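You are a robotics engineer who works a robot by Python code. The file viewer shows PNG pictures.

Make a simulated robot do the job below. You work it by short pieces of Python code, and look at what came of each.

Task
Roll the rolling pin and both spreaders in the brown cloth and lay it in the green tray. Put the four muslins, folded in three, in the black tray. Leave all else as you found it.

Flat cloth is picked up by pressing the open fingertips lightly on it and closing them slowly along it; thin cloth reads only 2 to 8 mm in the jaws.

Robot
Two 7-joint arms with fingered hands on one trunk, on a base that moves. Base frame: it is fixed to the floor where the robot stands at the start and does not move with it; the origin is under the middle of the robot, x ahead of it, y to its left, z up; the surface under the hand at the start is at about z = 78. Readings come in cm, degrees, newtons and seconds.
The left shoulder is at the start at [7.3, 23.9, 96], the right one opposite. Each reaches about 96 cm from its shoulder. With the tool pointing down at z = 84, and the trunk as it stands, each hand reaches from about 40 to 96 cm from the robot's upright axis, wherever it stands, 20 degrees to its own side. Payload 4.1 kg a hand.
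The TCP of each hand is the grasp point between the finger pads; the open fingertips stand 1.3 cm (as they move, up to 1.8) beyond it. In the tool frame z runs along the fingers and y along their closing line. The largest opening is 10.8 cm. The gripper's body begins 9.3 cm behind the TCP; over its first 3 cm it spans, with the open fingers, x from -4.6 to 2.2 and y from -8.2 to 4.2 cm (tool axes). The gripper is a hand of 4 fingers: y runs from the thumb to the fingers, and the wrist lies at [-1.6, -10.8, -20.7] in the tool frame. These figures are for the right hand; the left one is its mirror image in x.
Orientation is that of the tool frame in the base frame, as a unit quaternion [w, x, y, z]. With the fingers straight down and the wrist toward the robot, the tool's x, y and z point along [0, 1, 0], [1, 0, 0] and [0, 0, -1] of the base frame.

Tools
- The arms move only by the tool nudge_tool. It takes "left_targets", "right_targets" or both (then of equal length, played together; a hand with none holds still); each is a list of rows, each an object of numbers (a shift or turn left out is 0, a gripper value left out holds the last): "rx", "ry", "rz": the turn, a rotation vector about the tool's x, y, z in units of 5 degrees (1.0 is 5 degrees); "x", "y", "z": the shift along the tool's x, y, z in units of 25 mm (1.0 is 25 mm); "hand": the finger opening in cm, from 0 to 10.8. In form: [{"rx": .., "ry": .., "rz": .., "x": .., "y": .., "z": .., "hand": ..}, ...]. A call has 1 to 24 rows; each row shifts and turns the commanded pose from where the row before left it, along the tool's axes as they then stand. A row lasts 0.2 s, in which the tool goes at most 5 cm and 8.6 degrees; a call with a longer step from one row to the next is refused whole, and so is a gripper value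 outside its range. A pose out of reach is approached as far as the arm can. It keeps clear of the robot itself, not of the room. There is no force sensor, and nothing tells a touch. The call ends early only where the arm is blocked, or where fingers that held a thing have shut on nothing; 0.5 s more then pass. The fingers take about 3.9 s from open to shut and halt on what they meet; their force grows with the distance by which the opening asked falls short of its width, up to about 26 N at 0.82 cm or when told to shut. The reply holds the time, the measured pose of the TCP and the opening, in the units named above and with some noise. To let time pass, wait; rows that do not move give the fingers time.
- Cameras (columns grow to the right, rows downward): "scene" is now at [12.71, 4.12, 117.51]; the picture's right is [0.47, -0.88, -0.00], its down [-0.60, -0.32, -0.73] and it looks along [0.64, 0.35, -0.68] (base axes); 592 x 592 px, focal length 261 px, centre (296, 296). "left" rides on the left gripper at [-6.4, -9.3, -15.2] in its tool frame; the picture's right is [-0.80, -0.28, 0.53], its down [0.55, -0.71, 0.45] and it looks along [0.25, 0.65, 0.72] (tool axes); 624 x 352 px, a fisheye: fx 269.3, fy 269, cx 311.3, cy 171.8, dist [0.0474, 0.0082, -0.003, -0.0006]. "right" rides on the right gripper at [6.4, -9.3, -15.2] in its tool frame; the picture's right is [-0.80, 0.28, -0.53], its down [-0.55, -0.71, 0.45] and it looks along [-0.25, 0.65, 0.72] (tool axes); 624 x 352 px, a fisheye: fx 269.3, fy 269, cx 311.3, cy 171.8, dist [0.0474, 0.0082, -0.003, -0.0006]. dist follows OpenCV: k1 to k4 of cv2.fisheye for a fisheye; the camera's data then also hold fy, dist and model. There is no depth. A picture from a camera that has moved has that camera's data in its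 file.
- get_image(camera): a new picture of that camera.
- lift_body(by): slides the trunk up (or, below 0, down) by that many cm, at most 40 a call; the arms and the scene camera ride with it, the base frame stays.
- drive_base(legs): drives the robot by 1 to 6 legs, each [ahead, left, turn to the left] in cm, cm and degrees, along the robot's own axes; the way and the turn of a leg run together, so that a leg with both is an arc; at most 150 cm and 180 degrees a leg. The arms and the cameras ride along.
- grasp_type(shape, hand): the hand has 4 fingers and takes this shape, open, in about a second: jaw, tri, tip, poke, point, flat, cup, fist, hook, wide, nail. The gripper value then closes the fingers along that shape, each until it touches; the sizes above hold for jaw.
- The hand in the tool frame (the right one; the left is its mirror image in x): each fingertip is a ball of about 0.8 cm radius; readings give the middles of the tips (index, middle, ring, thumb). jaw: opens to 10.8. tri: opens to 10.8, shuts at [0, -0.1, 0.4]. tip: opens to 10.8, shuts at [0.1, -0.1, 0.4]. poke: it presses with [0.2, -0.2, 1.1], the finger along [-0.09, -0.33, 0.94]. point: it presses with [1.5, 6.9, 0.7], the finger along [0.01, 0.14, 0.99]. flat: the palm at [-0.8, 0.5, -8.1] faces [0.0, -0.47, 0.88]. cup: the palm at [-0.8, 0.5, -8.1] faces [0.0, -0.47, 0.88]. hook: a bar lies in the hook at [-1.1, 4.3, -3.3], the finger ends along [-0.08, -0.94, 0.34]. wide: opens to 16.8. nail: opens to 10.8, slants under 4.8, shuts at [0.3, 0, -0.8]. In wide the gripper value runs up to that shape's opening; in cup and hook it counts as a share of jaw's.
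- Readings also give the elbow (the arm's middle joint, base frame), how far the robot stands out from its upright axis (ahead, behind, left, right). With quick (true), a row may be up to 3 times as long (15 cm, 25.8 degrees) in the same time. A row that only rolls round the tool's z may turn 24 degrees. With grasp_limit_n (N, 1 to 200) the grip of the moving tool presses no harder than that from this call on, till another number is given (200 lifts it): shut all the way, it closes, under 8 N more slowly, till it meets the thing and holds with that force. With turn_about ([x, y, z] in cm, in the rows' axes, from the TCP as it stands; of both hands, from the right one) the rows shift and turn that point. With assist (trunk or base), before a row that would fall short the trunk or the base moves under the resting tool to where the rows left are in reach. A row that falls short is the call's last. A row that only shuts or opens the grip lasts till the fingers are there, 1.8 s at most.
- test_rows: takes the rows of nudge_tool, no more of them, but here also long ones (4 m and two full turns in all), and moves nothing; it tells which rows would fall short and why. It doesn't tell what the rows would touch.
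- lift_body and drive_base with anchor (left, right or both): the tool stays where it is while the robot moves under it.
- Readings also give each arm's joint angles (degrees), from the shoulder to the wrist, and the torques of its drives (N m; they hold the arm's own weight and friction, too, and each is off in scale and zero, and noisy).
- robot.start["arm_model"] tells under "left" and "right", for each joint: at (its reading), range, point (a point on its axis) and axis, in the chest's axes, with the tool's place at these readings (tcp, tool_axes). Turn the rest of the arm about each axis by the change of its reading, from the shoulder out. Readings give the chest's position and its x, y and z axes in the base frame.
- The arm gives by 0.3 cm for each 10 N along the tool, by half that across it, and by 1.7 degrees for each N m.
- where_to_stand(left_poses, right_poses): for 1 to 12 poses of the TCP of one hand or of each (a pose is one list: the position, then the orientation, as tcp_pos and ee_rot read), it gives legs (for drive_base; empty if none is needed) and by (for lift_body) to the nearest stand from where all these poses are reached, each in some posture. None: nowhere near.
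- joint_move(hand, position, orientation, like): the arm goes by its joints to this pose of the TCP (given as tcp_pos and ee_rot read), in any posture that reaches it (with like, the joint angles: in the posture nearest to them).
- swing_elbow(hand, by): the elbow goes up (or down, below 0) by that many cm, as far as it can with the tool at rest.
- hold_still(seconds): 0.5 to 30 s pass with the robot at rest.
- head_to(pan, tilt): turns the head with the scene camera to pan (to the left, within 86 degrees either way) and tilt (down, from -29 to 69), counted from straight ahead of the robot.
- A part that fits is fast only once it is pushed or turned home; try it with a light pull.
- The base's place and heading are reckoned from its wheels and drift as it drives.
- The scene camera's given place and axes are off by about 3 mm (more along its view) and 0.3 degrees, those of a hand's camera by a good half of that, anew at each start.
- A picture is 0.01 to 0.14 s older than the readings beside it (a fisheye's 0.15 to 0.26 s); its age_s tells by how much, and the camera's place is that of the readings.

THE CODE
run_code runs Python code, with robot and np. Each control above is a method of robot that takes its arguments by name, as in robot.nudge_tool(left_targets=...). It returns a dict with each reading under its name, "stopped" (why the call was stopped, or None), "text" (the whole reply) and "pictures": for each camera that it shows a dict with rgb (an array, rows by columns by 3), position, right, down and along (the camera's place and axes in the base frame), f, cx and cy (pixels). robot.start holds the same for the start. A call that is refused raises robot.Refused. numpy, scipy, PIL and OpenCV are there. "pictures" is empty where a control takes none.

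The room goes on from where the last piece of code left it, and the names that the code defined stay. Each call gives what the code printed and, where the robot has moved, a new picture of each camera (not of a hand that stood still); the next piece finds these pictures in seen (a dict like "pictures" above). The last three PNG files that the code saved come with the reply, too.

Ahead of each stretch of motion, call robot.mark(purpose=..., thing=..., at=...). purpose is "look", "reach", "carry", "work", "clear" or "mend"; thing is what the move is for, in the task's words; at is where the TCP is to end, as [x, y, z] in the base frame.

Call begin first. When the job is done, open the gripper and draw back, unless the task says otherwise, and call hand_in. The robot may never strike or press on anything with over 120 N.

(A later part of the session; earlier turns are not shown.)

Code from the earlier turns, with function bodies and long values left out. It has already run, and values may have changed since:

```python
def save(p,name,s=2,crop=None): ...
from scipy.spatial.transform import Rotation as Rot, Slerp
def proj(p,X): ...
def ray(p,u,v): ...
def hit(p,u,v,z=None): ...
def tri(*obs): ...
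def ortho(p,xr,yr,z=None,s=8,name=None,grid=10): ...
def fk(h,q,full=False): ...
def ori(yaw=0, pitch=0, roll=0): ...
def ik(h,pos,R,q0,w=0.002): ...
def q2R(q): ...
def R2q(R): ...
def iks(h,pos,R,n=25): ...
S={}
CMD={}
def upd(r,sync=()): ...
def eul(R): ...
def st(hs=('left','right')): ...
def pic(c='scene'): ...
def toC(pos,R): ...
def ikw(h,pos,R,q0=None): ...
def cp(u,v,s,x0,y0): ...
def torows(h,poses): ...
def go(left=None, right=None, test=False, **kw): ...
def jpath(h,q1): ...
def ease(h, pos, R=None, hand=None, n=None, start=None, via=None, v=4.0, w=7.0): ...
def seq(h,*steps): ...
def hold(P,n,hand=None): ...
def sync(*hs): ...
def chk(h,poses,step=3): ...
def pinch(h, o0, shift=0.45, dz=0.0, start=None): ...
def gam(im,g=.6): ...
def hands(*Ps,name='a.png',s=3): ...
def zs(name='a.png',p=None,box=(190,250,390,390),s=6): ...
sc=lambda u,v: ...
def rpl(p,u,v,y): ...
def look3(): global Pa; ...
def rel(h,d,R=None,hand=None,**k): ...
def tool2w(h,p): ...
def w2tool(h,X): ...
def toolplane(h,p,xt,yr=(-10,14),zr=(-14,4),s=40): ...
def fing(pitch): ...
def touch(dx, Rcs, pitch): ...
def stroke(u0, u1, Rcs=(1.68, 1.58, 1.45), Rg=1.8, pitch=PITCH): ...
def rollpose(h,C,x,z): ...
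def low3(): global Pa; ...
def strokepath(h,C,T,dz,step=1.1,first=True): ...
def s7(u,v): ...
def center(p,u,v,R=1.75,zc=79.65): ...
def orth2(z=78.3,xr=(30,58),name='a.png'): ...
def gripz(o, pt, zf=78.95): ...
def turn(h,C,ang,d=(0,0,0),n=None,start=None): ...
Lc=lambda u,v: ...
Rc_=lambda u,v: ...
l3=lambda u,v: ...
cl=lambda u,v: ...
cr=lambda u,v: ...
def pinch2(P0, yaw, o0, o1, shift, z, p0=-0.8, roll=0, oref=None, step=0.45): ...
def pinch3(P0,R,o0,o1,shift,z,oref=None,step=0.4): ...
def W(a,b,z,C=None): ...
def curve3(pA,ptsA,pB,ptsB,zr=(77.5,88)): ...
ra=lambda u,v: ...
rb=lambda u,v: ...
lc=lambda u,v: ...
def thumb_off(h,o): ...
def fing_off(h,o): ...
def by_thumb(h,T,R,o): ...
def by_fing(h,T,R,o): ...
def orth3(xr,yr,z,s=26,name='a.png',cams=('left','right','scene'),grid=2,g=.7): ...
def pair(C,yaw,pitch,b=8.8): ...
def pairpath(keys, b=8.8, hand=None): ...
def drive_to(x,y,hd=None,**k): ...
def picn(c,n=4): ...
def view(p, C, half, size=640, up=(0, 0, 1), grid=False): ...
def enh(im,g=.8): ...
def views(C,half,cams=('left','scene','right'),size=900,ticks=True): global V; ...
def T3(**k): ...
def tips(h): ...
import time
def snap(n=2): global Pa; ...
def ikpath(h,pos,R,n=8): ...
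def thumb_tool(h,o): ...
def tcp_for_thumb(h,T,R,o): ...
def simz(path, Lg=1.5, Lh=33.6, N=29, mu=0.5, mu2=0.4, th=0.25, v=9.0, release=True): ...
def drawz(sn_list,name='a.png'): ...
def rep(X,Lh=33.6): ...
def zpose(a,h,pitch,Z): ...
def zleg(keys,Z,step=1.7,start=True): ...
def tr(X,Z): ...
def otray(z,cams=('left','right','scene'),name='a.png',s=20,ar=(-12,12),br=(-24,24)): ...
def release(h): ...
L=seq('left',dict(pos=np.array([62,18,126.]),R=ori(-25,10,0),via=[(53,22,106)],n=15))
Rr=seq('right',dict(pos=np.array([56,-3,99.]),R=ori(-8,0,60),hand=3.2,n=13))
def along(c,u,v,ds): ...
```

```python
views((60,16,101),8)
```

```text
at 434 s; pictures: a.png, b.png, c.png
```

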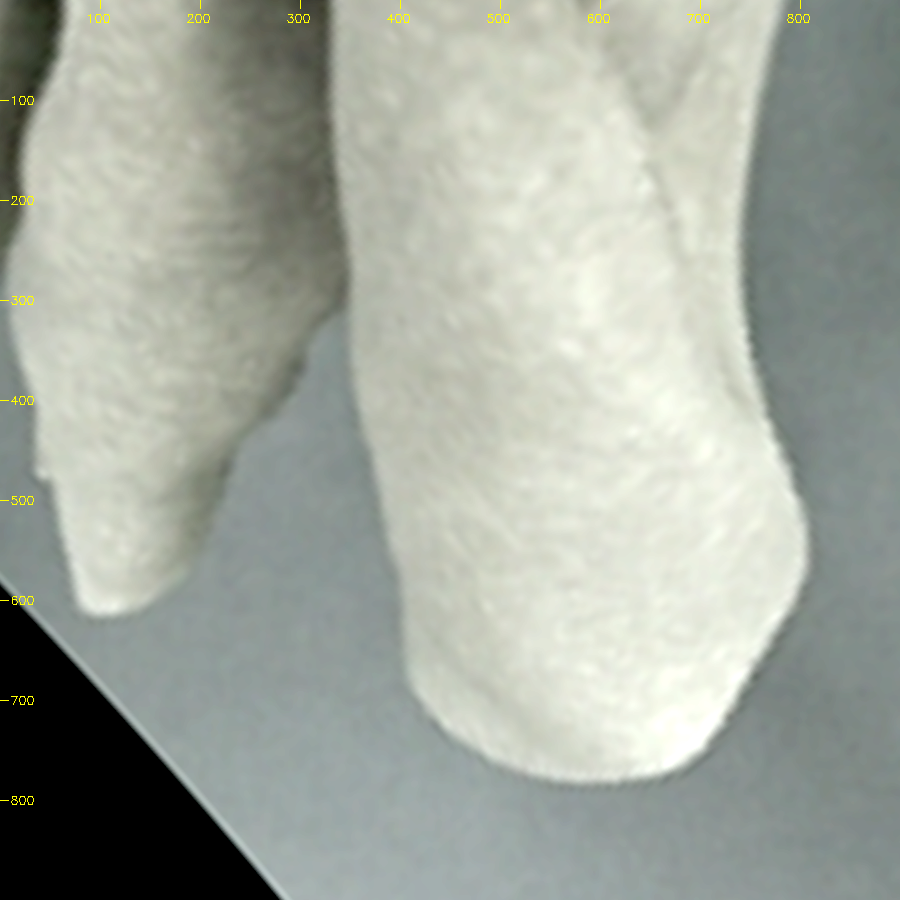

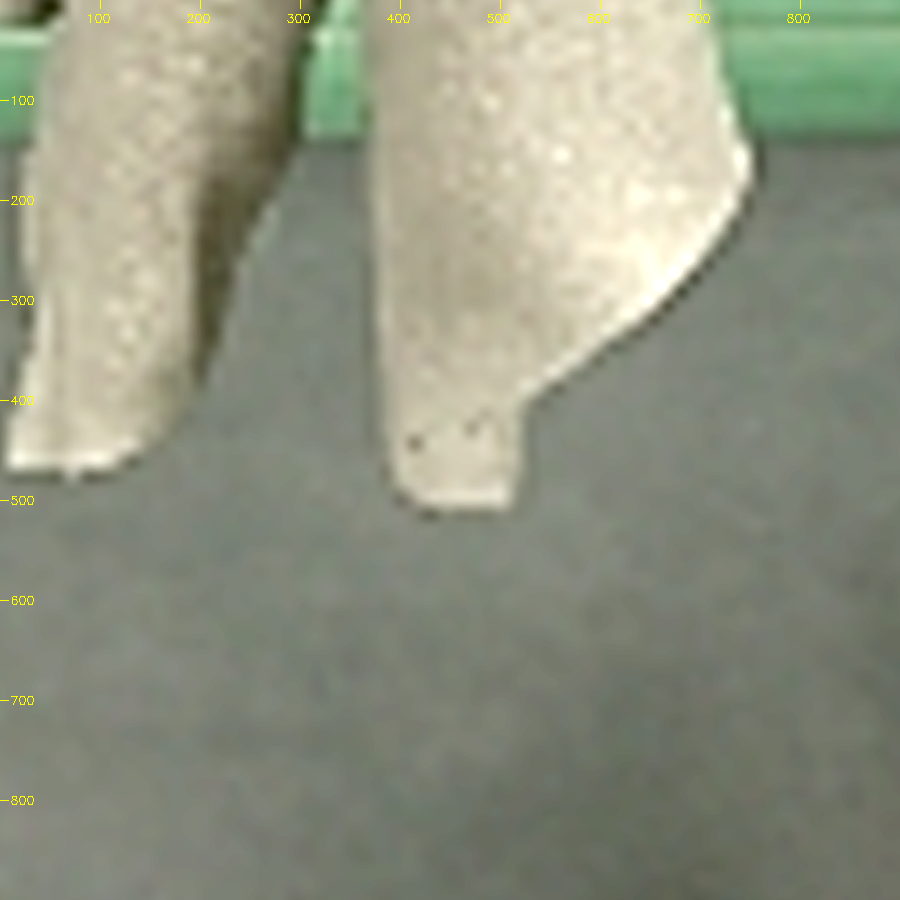

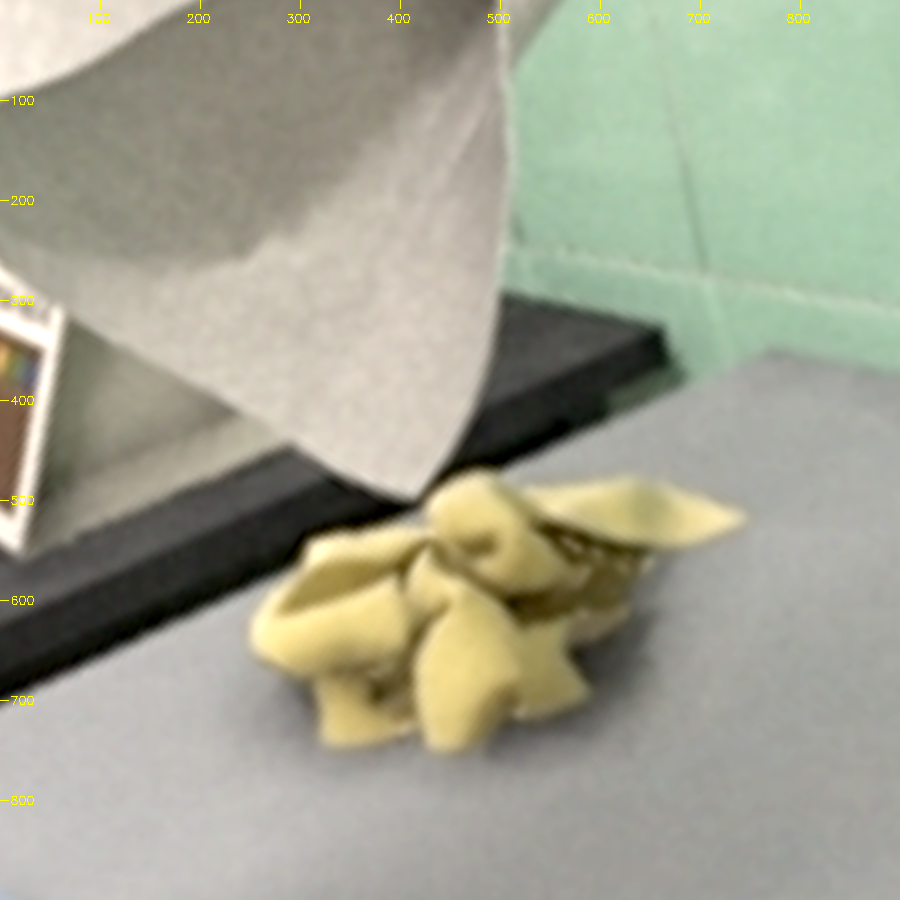

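```python
Cn=T3(s=(510,505),r=(420,498)); print(Cn)
print(curve3(V['right'],[(360,478),(280,438),(180,380),(70,320)],V['scene'],[(510,505),(440,510),(405,495),(392,460),(400,440),(460,430),(520,405)],zr=(95,110)))
print(curve3(V['right'],[(462,440),(490,370),(502,280)],V['scene'],[(510,505),(520,460),(523,405),(525,350)],zr=(95,110)))
ax=CMD['left'][0]; Q=Rot.from_euler('z',-55,degrees=True).as_matrix()
Cp=ax+Q@(Cn[0]-ax); print(Cp)
R2=ori(15,0,88)
L=seq('left',dict(pos=ax,R=ori(-80,10,0),n=11))
Rr=seq('right',dict(pos=Cp+[0,0,2]-7*R2[:,2],R=R2,n=10))
chk('left',L,5); chk('right',Rr,4)
```

```text
(array([ 58.69,  15.05, 100.78]), [0.03, 0.03])
[[ 58.34  16.39 101.07   2.31]
 [ 57.36  16.99 102.14   1.5 ]
 [ 56.04  17.29 103.71   2.67]
 [ 54.65  17.61 105.29   7.41]]
[[ 59.61  14.73 101.57   2.65]
 [ 60.4   14.59 102.57   4.95]
 [ 61.11  14.68 103.93  73.23]]
[ 57.68496347  19.01934278 100.78      ]
left [ 62.  18. 126.] [98.0, 46.0, -66.0, 106.0, 68.0, -72.0, 61.0] 0.0 [ 39.  57. 135.]
left [ 62.  18. 126.] [92.0, 46.0, -57.0, 99.0, 85.0, -63.0, 24.0] 0.0 [ 40.  59. 132.]
left [ 62.  18. 126.] [89.0, 40.0, -46.0, 85.0, 104.0, -72.0, -12.0] 0.0 [ 41.  56. 130.]
right [ 57.  -0. 100.] [41.0, 74.0, -67.0, 109.0, 15.0, 4.0, 130.0] 0.0 [ 16. -36. 116.]
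right [ 58.   6. 101.] [47.0, 65.0, -71.0, 100.0, 18.0, 18.0, 133.0] 0.0 [ 22. -33. 113.]
right [ 59.  12. 103.] [52.0, 55.0, -74.0, 90.0, 20.0, 30.0, 135.0] 0.0 [ 27. -28. 111.]
at 434 s; pictures: none, as the robot has not moved
```

```python
Q=Rot.from_euler('z',-42,degrees=True).as_matrix()
Gp=ax+Q@(np.array([58.7,15.8,103.0])-ax); print(Gp)
R2=ori(12,0,104)
L=seq('left',dict(pos=ax,R=ori(-67,10,0),n=10))
Rr=seq('right',dict(pos=Gp-7.5*R2[:,2],R=R2,n=10))
chk('right',Rr,4)
robot.mark(purpose='reach',thing='white muslin',at=Gp.tolist())
r=go(L,Rr); st(); time.sleep(2); snap(2); views(Gp,8)
```

```text
[ 58.07553474  18.57321238 103.        ]
right [57. -1. 99.] [38.0, 73.0, -63.0, 108.0, 16.0, 5.0, 130.0] 0.0 [ 16. -36. 114.]
right [ 58.   6. 100.] [39.0, 60.0, -63.0, 97.0, 21.0, 22.0, 131.0] 0.0 [ 20. -32. 108.]
right [ 60.  11. 101.] [41.0, 47.0, -65.0, 85.0, 25.0, 37.0, 133.0] 0.0 [ 24. -26. 103.]
t 436.9 base [-5.93, 23.13, -2.4] chest [-5.38, 22.85, 122.13]
left [62.0, 18.08, 126.0] [-67.1  10.    0.3] open 0.0 err [0.   0.08 0.  ] q [93.0, 46.0, -56.0, 94.0, 97.0, -62.0, 7.0] elb [39.4, 58.7, 132.7]
right [59.55, 11.6, 101.23] [-167.9  180.    75.8] open 3.4 err [-0.04  0.14  0.04] q [40.0, 47.0, -64.0, 86.0, 24.0, 37.0, 134.0] elb [23.7, -25.7, 103.2]
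at 438 s; pictures: scene, right, left, a.png, b.png, c.png
```

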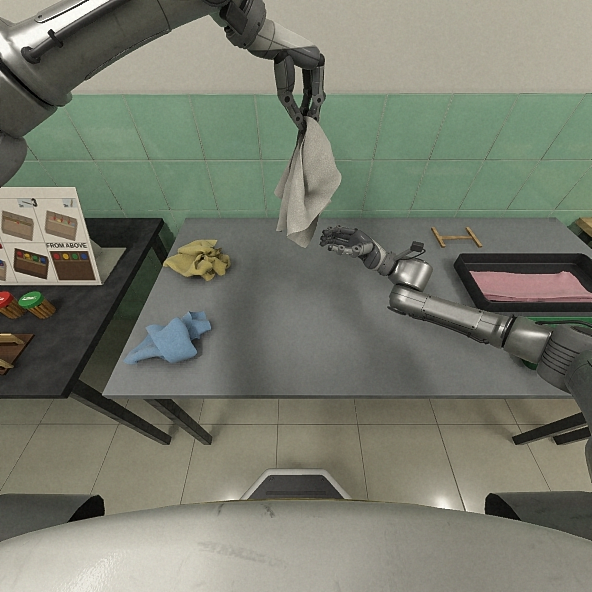

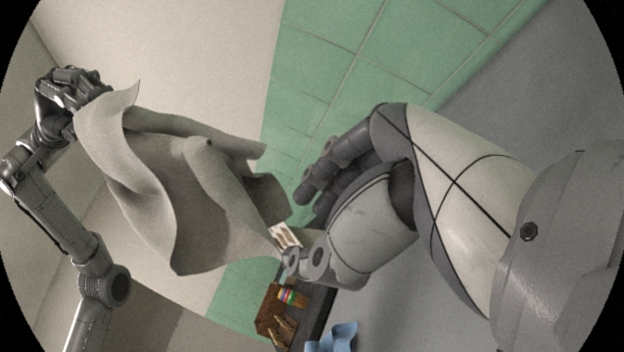

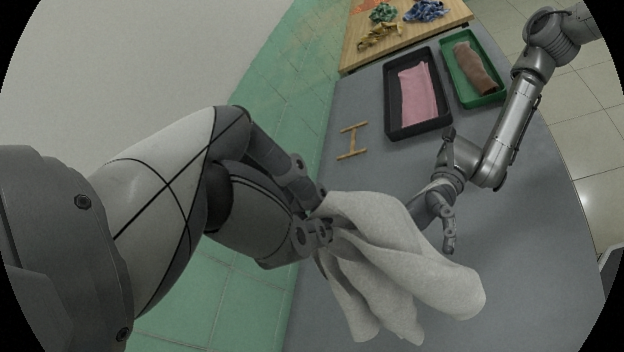

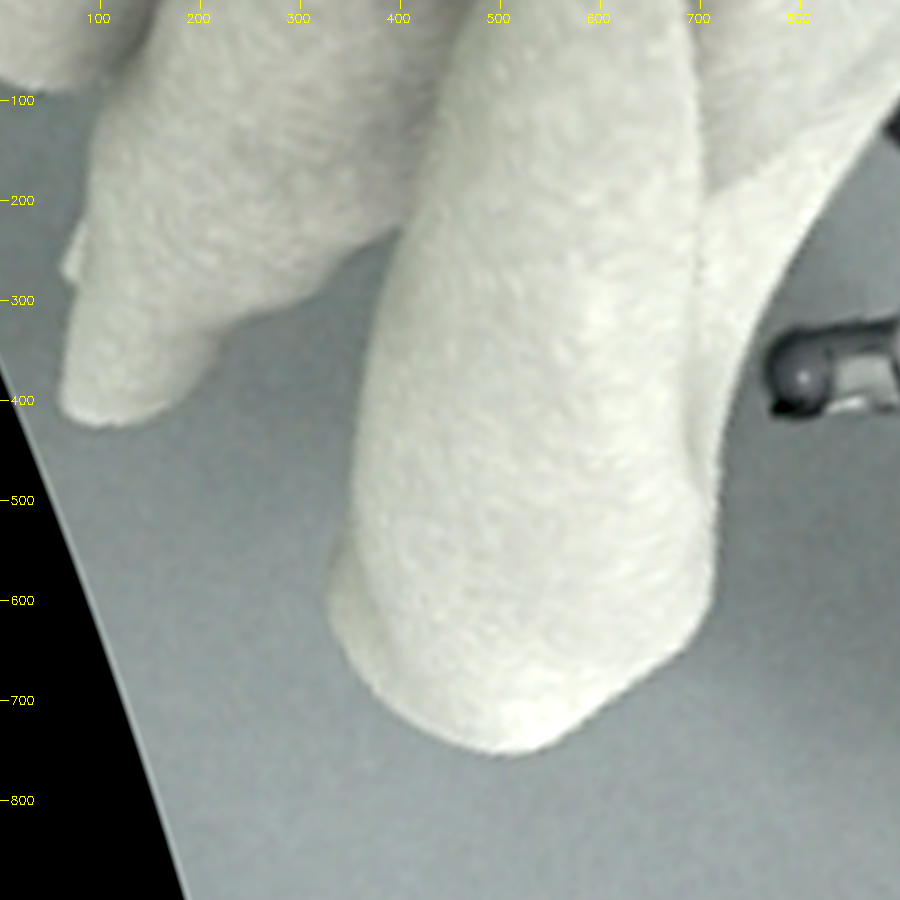

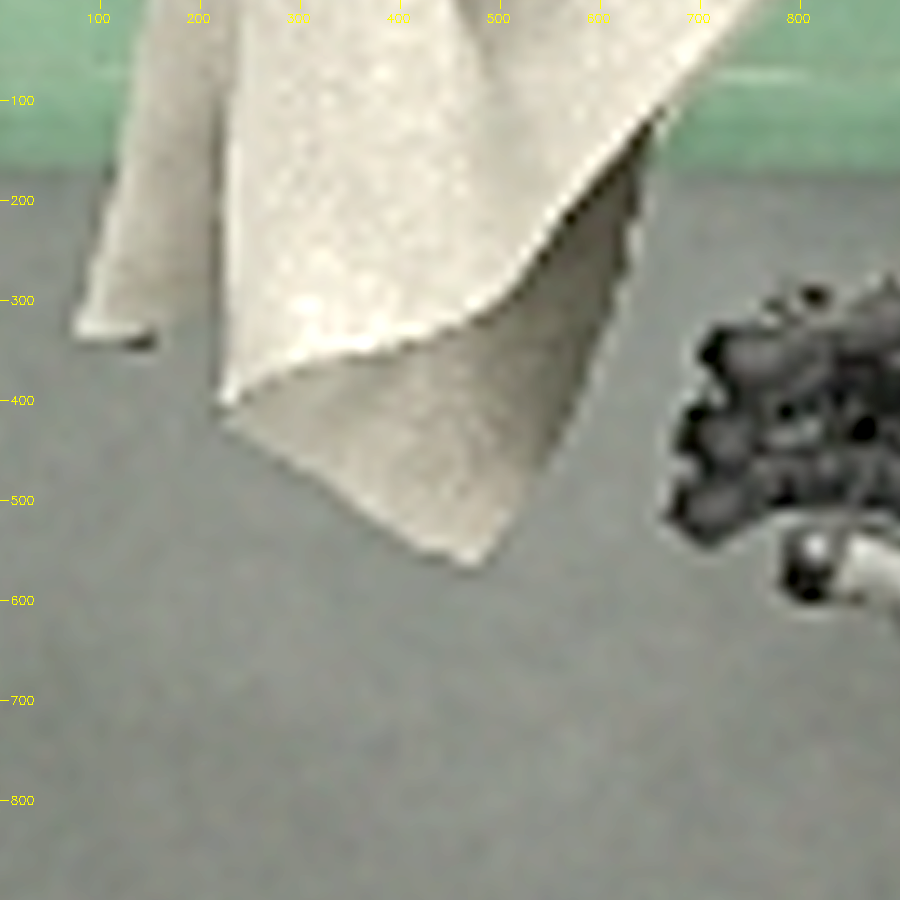

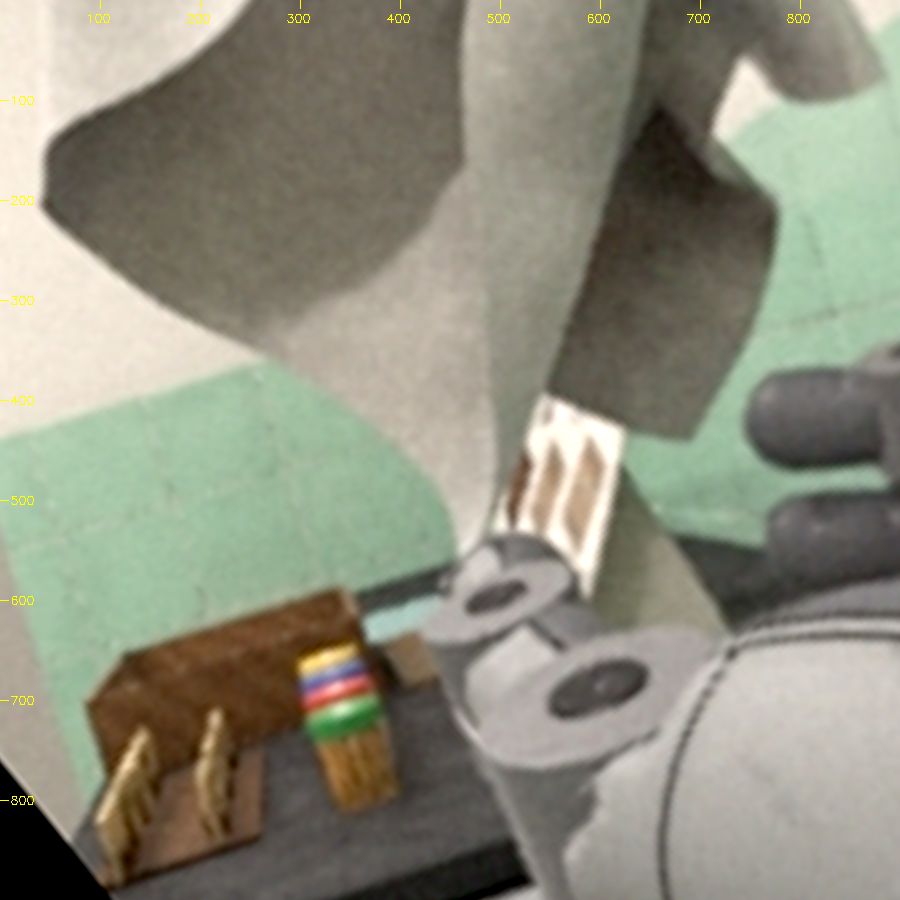

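```python
print(T3(s=(478,568),r=(462,570)))
print(curve3(V['scene'],[(515,515),(555,440),(595,360),(625,270),(645,170)],V['right'],[(462,570),(490,520),(497,450),(490,350),(480,250),(465,170),(462,50)],zr=(98,112)))
print(curve3(V['scene'],[(430,555),(380,525),(320,480),(270,450)],V['right'],[(462,570),(450,510),(420,460),(360,405),(280,362),(160,300),(45,205)],zr=(98,112)))
for c in V: print(c,proj(V[c],tips('right')).round().tolist())
```

```text
(array([ 57.52,  18.05, 100.85]), [0.12, 0.12])
[[ 57.99  17.37 101.53   1.77]
 [ 58.54  16.65 102.8    2.05]
 [ 58.77  15.97 104.4    2.64]
 [ 58.96  15.5  106.2    0.99]
 [ 59.19  15.23 108.13   3.63]]
[[ 57.72  18.91 100.87   0.6 ]
 [ 57.96  19.81 101.4    2.01]
 [ 57.96  20.88 102.47   0.63]
 [ 57.67  21.76 103.4    1.02]]
left [[666.0, 168.0], [625.0, 207.0], [604.0, 238.0], [790.0, 379.0]]
scene [[772.0, 361.0], [740.0, 431.0], [730.0, 504.0], [844.0, 554.0]]
right [[794.0, 428.0], [814.0, 543.0], [848.0, 662.0], [517.0, 598.0]]
at 438 s; pictures: none, as the robot has not moved
```

```python
G2=np.array([58.2,17.8,102.95])
P=seq('right',dict(pos=G2,n=6))+[(G2,R2,v) for v in (2.6,2.0,1.4,0,0,0)]
r=go(None,P,grasp_limit_n=15); st(['right']); snap(1); views(G2,8)
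```

```text
t 442.3 base [-5.93, 23.13, -2.4] chest [-5.38, 22.88, 122.13]
right [58.2, 17.97, 102.97] [-167.9 -179.9   75.9] open 1.04 err [0.   0.17 0.02] q [39.0, 43.0, -60.0, 93.0, 24.0, 26.0, 130.0] elb [24.2, -23.6, 101.3]
at 442 s; pictures: scene, right, a.png, b.png, c.png
```

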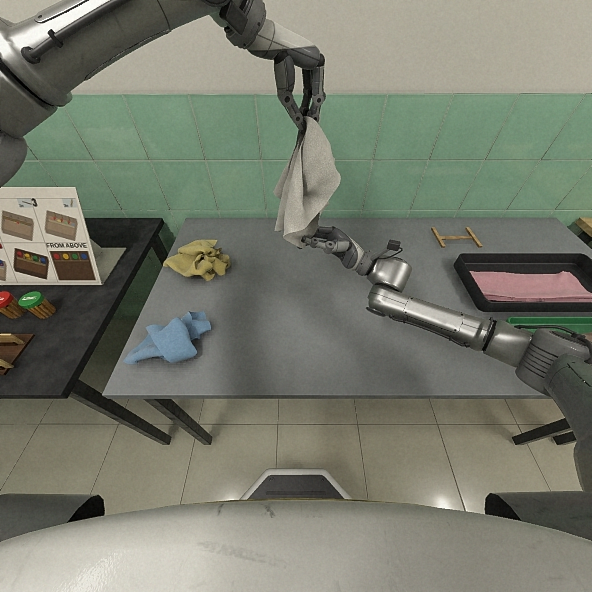

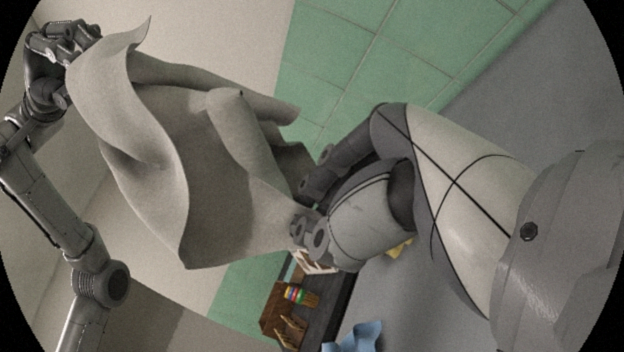

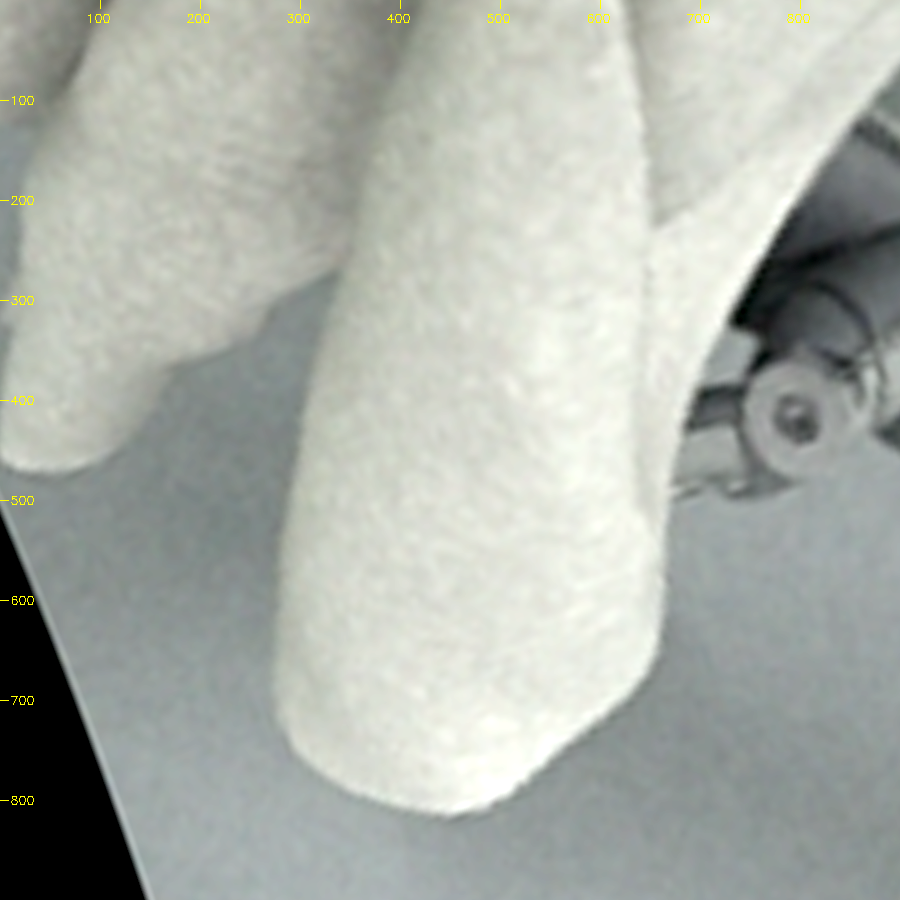

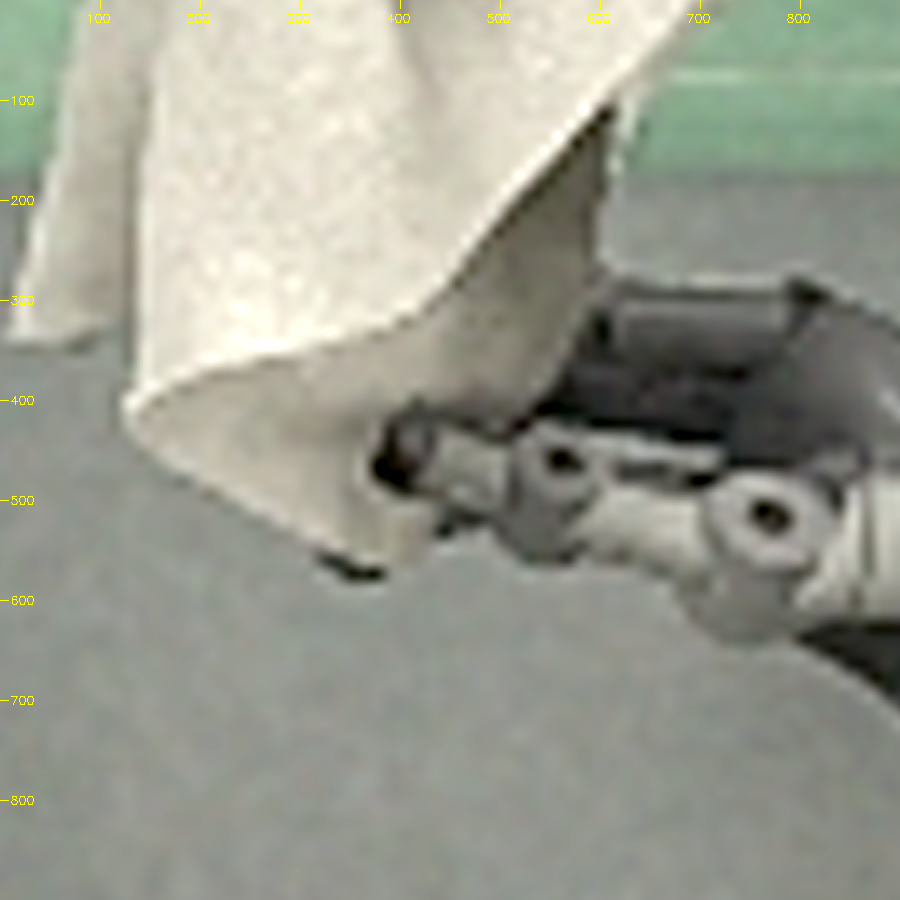

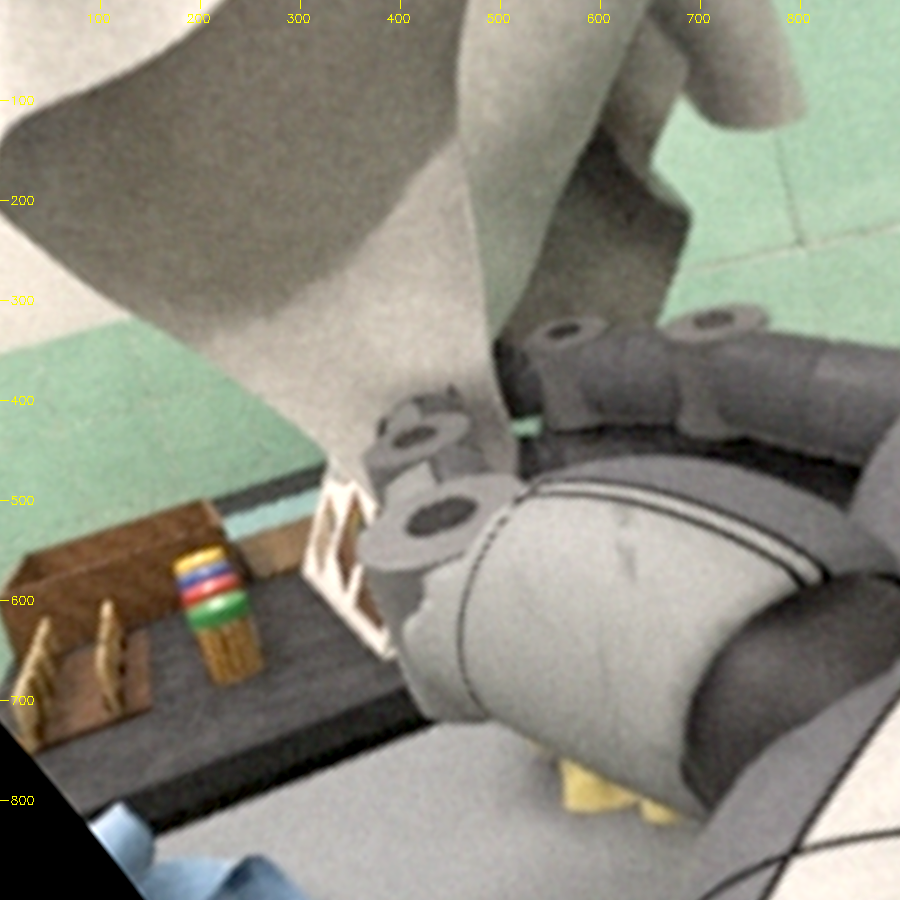

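```python
r=go(None,[(G2,R2,0)]*2); st(['right']); print(S['right_fingertips'])
```

```text
t 443.2 base [-5.93, 23.13, -2.4] chest [-5.39, 22.88, 122.13]
right [58.2, 17.97, 102.97] [-167.9 -179.9   75.9] open 0.78 err [0.   0.17 0.02] q [39.0, 43.0, -60.0, 93.0, 24.0, 26.0, 130.0] elb [24.2, -23.6, 101.3]
[[0.89, 1.05, 0.38], [-1.02, 0.91, 0.31], [-2.82, 0.66, -0.03], [0.2, -0.29, -0.02]]
at 443 s; pictures: scene
```

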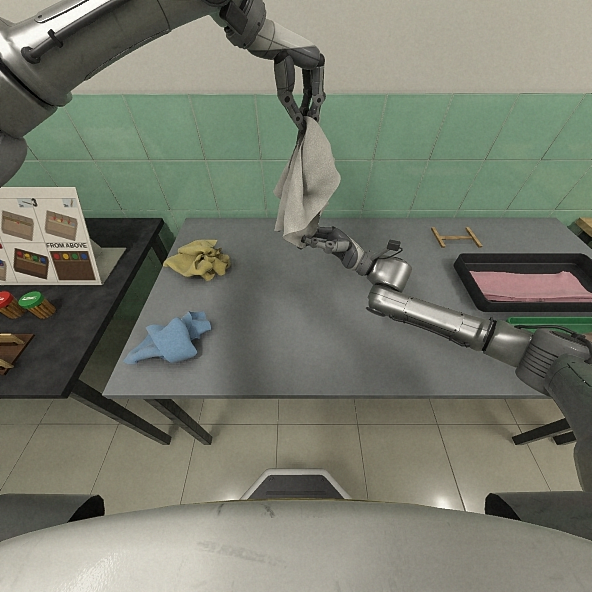

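```python
robot.mark(purpose='work',thing='white muslin',at=[61,14,127])
L=seq('left',dict(pos=np.array([60.5,28.5,110.]),R=ori(-5,0,-25),via=[(61.5,33,124)],n=17))
Rr=seq('right',dict(pos=np.array([61,13,126.]),R=ori(-3,15,0),via=[(59,7,110)],n=17))
print(np.round([np.linalg.norm(a[0]-b[0]) for a,b in zip(L,Rr)],1))
p,R=L[-1][:2]
L+=[(p,R,v) for v in (1.5,2.5,3.5,4.5)]
RLv=ori(10,0,-65)
L+=ease('left',(57,34,100),RLv,hand=3.2,start=(p,R),via=[(60,36,110)],n=8)
Rr=hold(Rr,4)+ease('right',(61.5,15,129),start=Rr[-1][:2],n=8)
chk('left',L,4); chk('right',Rr,4)
```

```text
[22.9 21.9 21.2 20.6 20.  19.6 19.2 18.9 18.7 18.5 18.5 18.6 19.  19.6
 20.5 21.6 22.3]
left [ 62.  19. 126.] [92.0, 47.0, -56.0, 94.0, 97.0, -62.0, 8.0] 0.0 [ 39.  59. 132.]
left [ 62.  24. 124.] [88.0, 55.0, -57.0, 103.0, 92.0, -60.0, 26.0] 0.0 [ 37.  65. 131.]
left [ 61.  28. 120.] [82.0, 61.0, -58.0, 111.0, 83.0, -58.0, 46.0] 0.0 [ 35.  69. 129.]
left [ 61.  30. 115.] [76.0, 62.0, -59.0, 117.0, 70.0, -59.0, 68.0] 0.0 [ 34.  70. 126.]
left [ 60.  28. 110.] [70.0, 58.0, -60.0, 119.0, 58.0, -63.0, 86.0] 0.0 [ 35.  69. 122.]
left [ 60.  28. 110.] [70.0, 58.0, -60.0, 119.0, 58.0, -63.0, 86.0] 0.0 [ 35.  69. 122.]
left [ 59.  34. 107.] [47.0, 65.0, -49.0, 125.0, 46.0, -45.0, 97.0] 0.0 [ 27.  76. 115.]
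left [ 57.  34. 100.] [21.0, 51.0, -35.0, 123.0, 27.0, -34.0, 104.0] 0.0 [ 18.  74. 100.]
right [ 58.  17. 103.] [40.0, 45.0, -61.0, 94.0, 23.0, 24.0, 131.0] 0.0 [ 24. -25. 102.]
right [ 59.  13. 108.] [55.0, 63.0, -70.0, 108.0, 19.0, 4.0, 135.0] 0.0 [ 25. -31. 115.]
right [ 60.  11. 114.] [88.0, 73.0, -94.0, 119.0, 38.0, -17.0, 121.0] 0.0 [ 25. -31. 132.]
right [ 60.  11. 121.] [111.0, 68.0, -101.0, 122.0, 56.0, -45.0, 106.0] 0.0 [ 27. -25. 141.]
right [ 61.  13. 126.] [124.0, 56.0, -104.0, 117.0, 65.0, -65.0, 97.0] 0.0 [ 28. -17. 148.]
right [ 61.  13. 126.] [124.0, 56.0, -104.0, 117.0, 65.0, -65.0, 97.0] 0.0 [ 28. -17. 148.]
right [ 61.  14. 128.] [126.0, 55.0, -103.0, 115.0, 68.0, -65.0, 96.0] 0.0 [ 28. -16. 149.]
right [ 62.  15. 129.] [127.0, 53.0, -102.0, 113.0, 70.0, -66.0, 94.0] 0.0 [ 28. -15. 150.]
at 443 s; pictures: none, as the robot has not moved
```

```python
def keypts(h,p,R):
    s=1 if h=='right' else -1
    K=np.array([[0,0,0],[0,3,-4],[0,-4,-5],[-s,0,-9],[-s,-3,-12],[6.4*s,-9.3,-15.2],[3*s,-8,-15],[-1.6*s,-10.8,-20.7],[-1.6*s,-7,-17]])
    return p+K@R.T
def gap(L,Rr):
    n=max(len(L),len(Rr)); L=L+[L[-1]]*(n-len(L)); Rr=Rr+[Rr[-1]]*(n-len(Rr))
    return np.round([np.linalg.norm(keypts('left',*a[:2])[:,None]-keypts('right',*b[:2])[None],axis=2).min() for a,b in zip(L,Rr)])
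g=gap(L,Rr); print(g)
assert g.min()>9
r=go(L,Rr); st(); time.sleep(2.5); snap(2); views((61,17,104),26)
```

```text
[23. 22. 21. 21. 20. 20. 19. 19. 19. 19. 18. 19. 19. 19. 17. 16. 16. 16.
 16. 16. 16. 17. 20. 23. 26. 29. 32. 34. 35.]
t 452.7 base [-5.93, 23.13, -2.4] chest [-5.5, 23.05, 122.08]
left [57.02, 34.09, 99.91] [  9.5   0.4 -65.2] open 3.04 err [ 0.02  0.09 -0.09] q [24.0, 56.0, -42.0, 122.0, 20.0, -30.0, 114.0] elb [19.1, 75.4, 102.9]
right [61.47, 15.28, 129.03] [-2.7 15.   0.1] open 0.19 err [-0.03  0.28  0.03] q [140.0, 50.0, -121.0, 113.0, 74.0, -52.0, 99.0] elb [23.7, -11.3, 155.1]
at 456 s; pictures: scene, right, left, a.png, b.png, c.png
```

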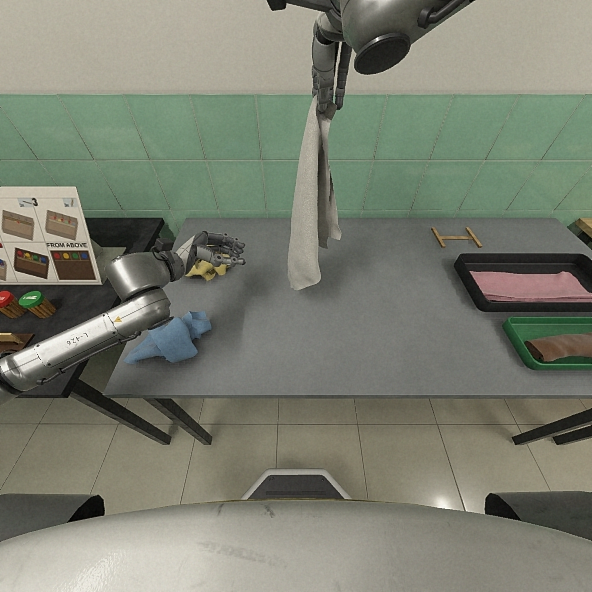

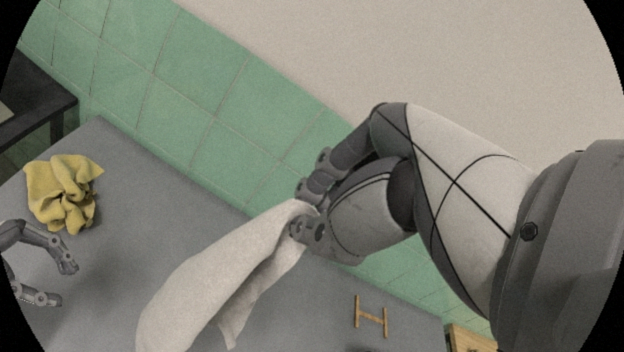

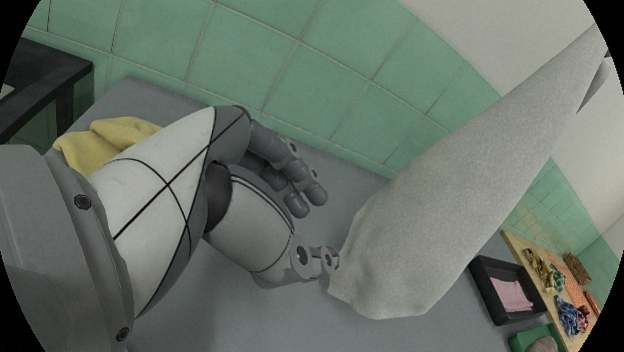

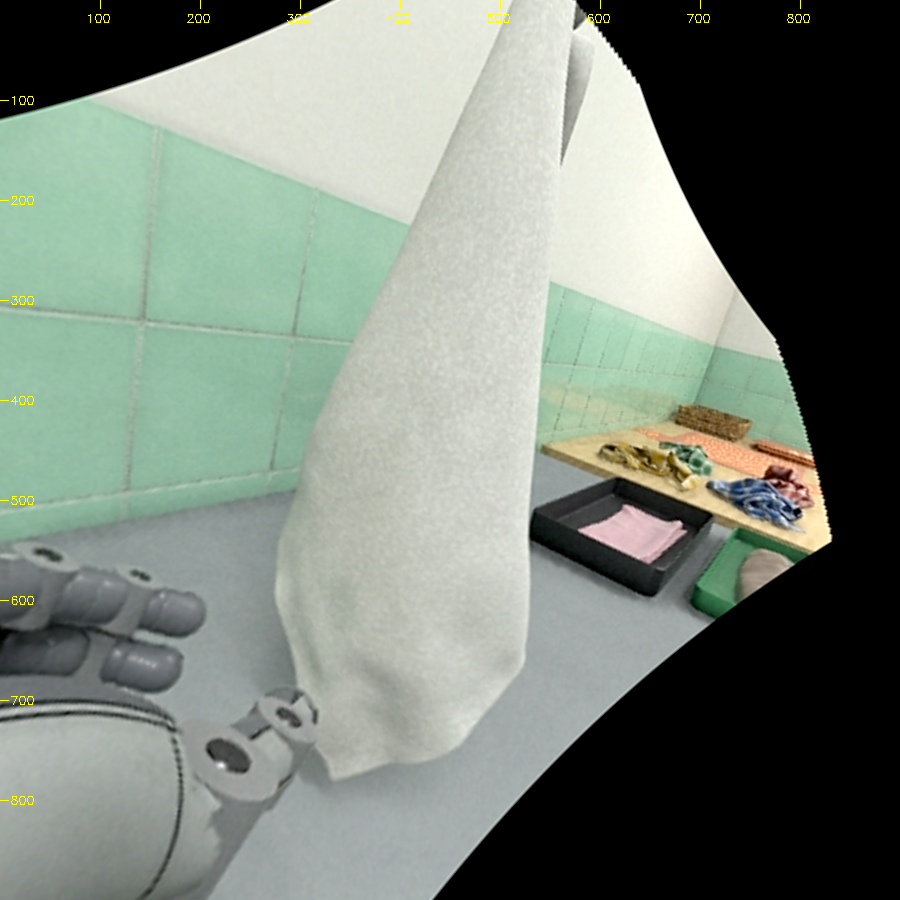

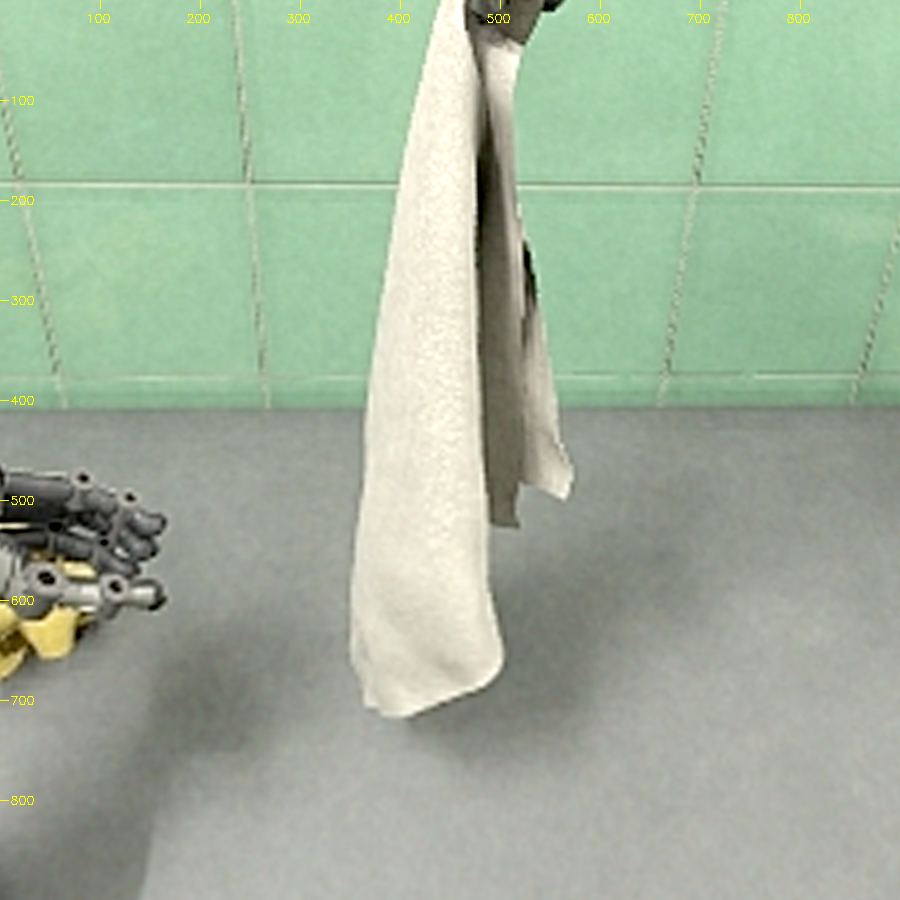

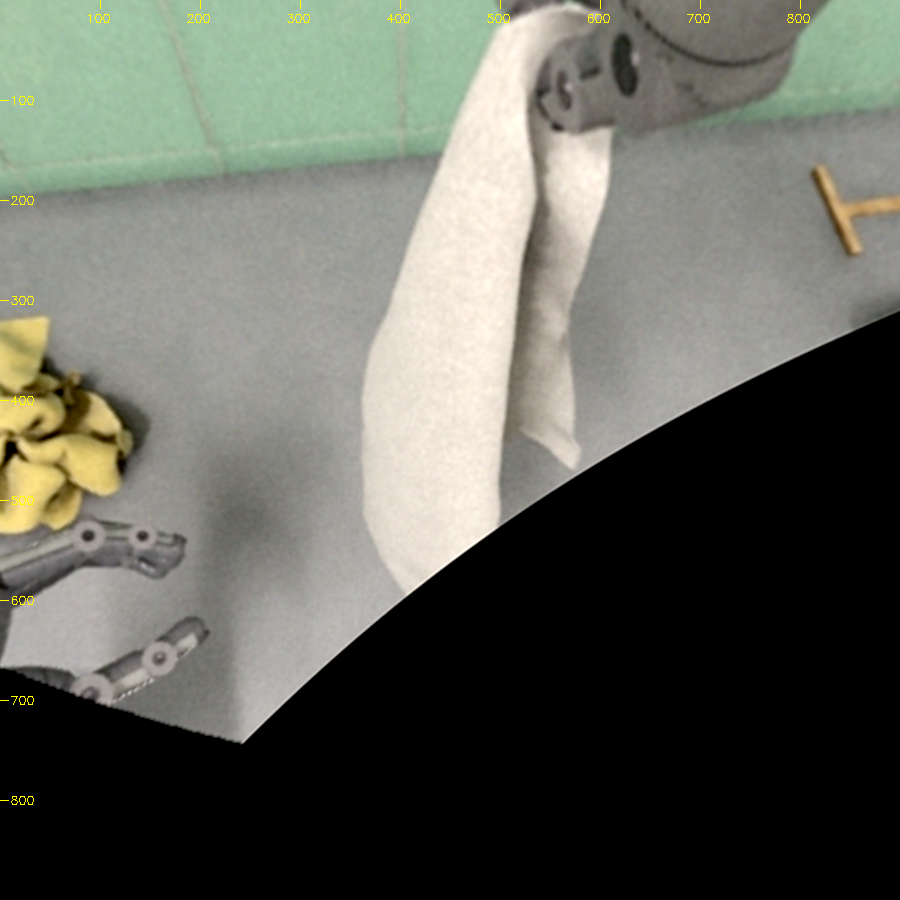

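```python
snap(5); views((61.5,15,123),9)
```

```text
at 457 s; pictures: a.png, b.png, c.png
```

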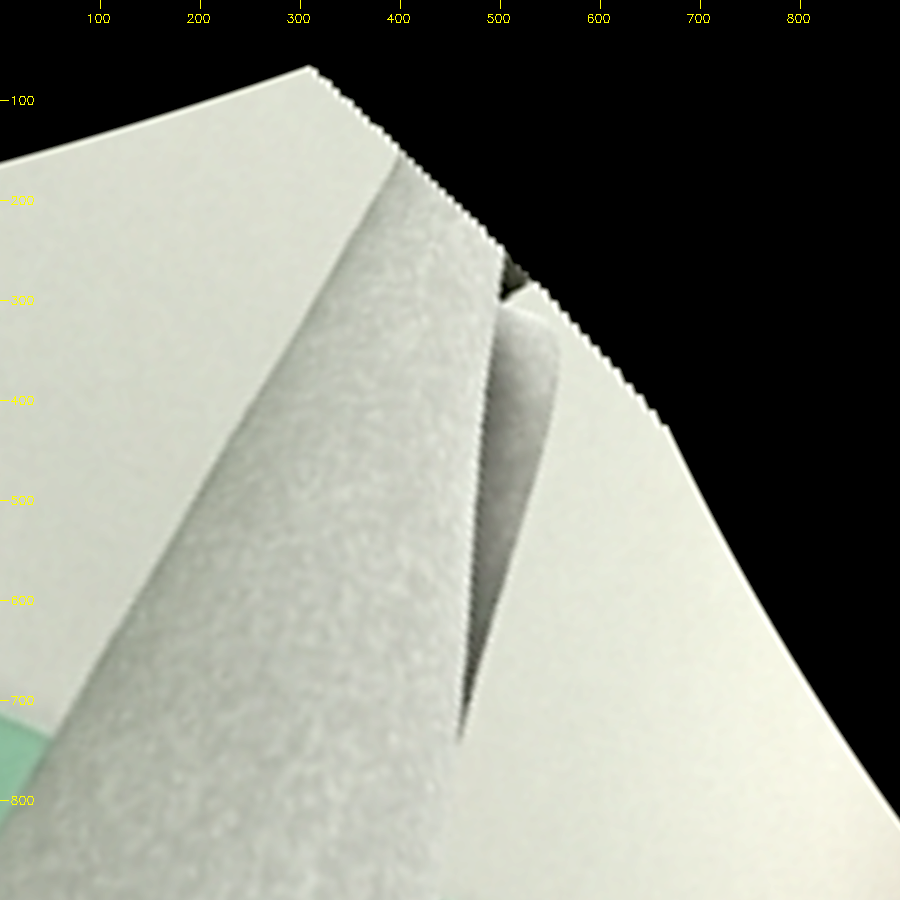

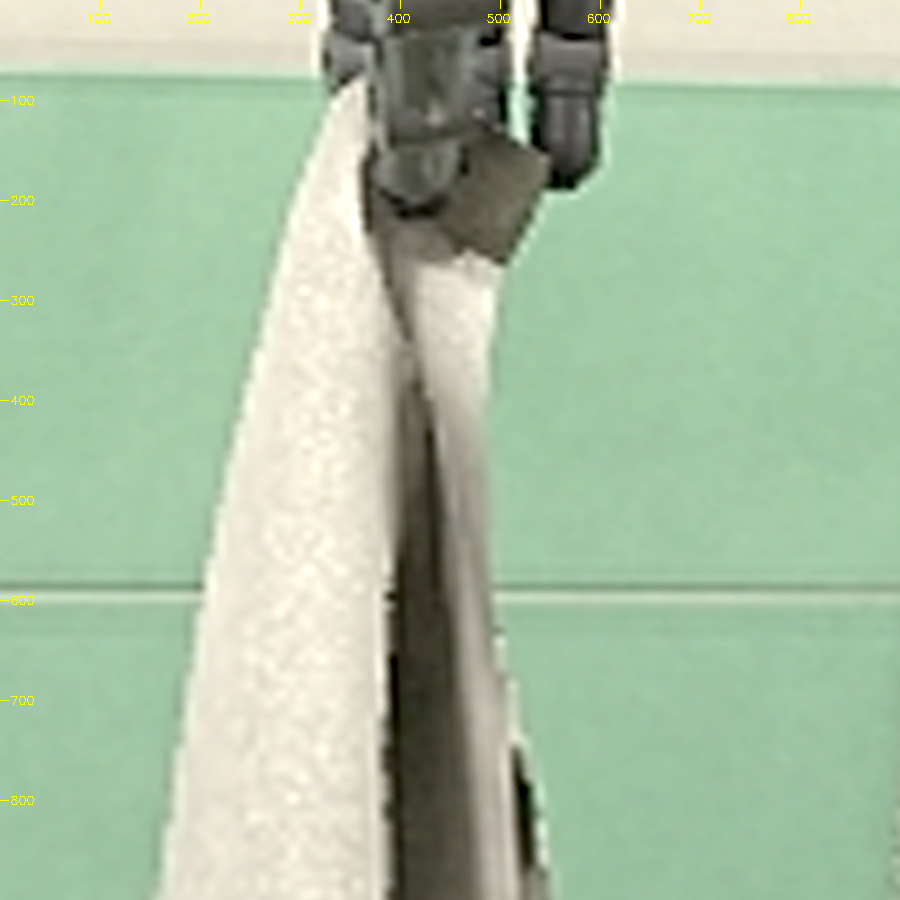

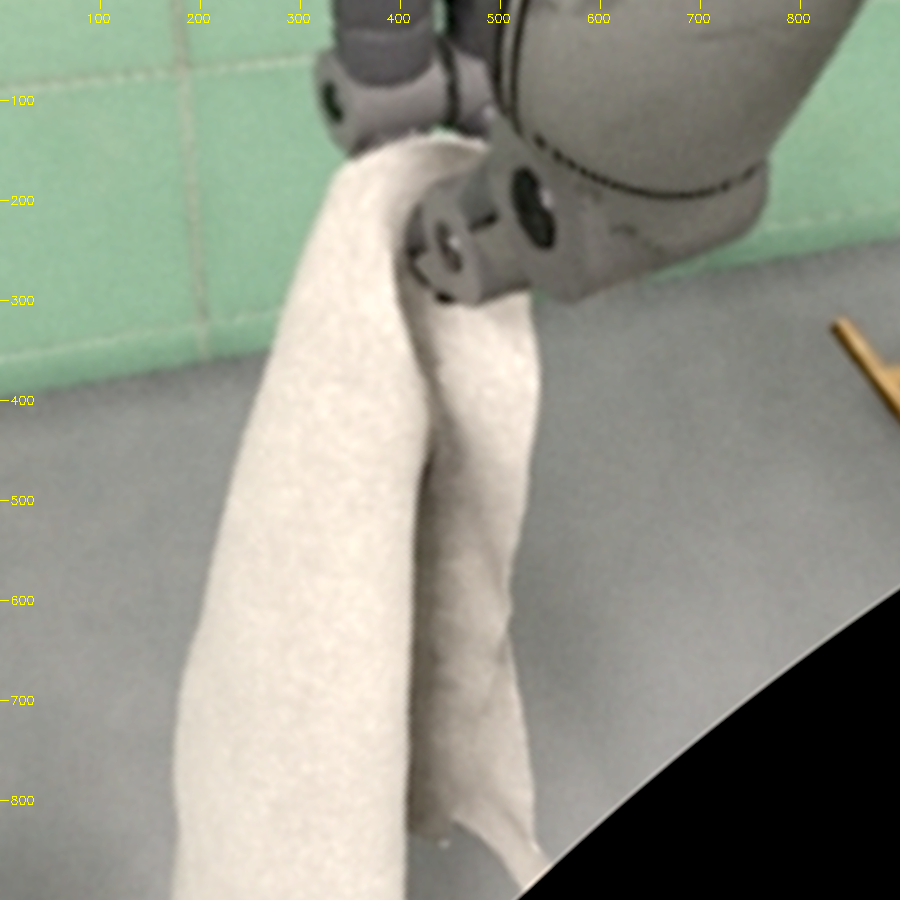

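```python
views((64,12,101),12)
```

```text
at 457 s; pictures: a.png, b.png, c.png
```

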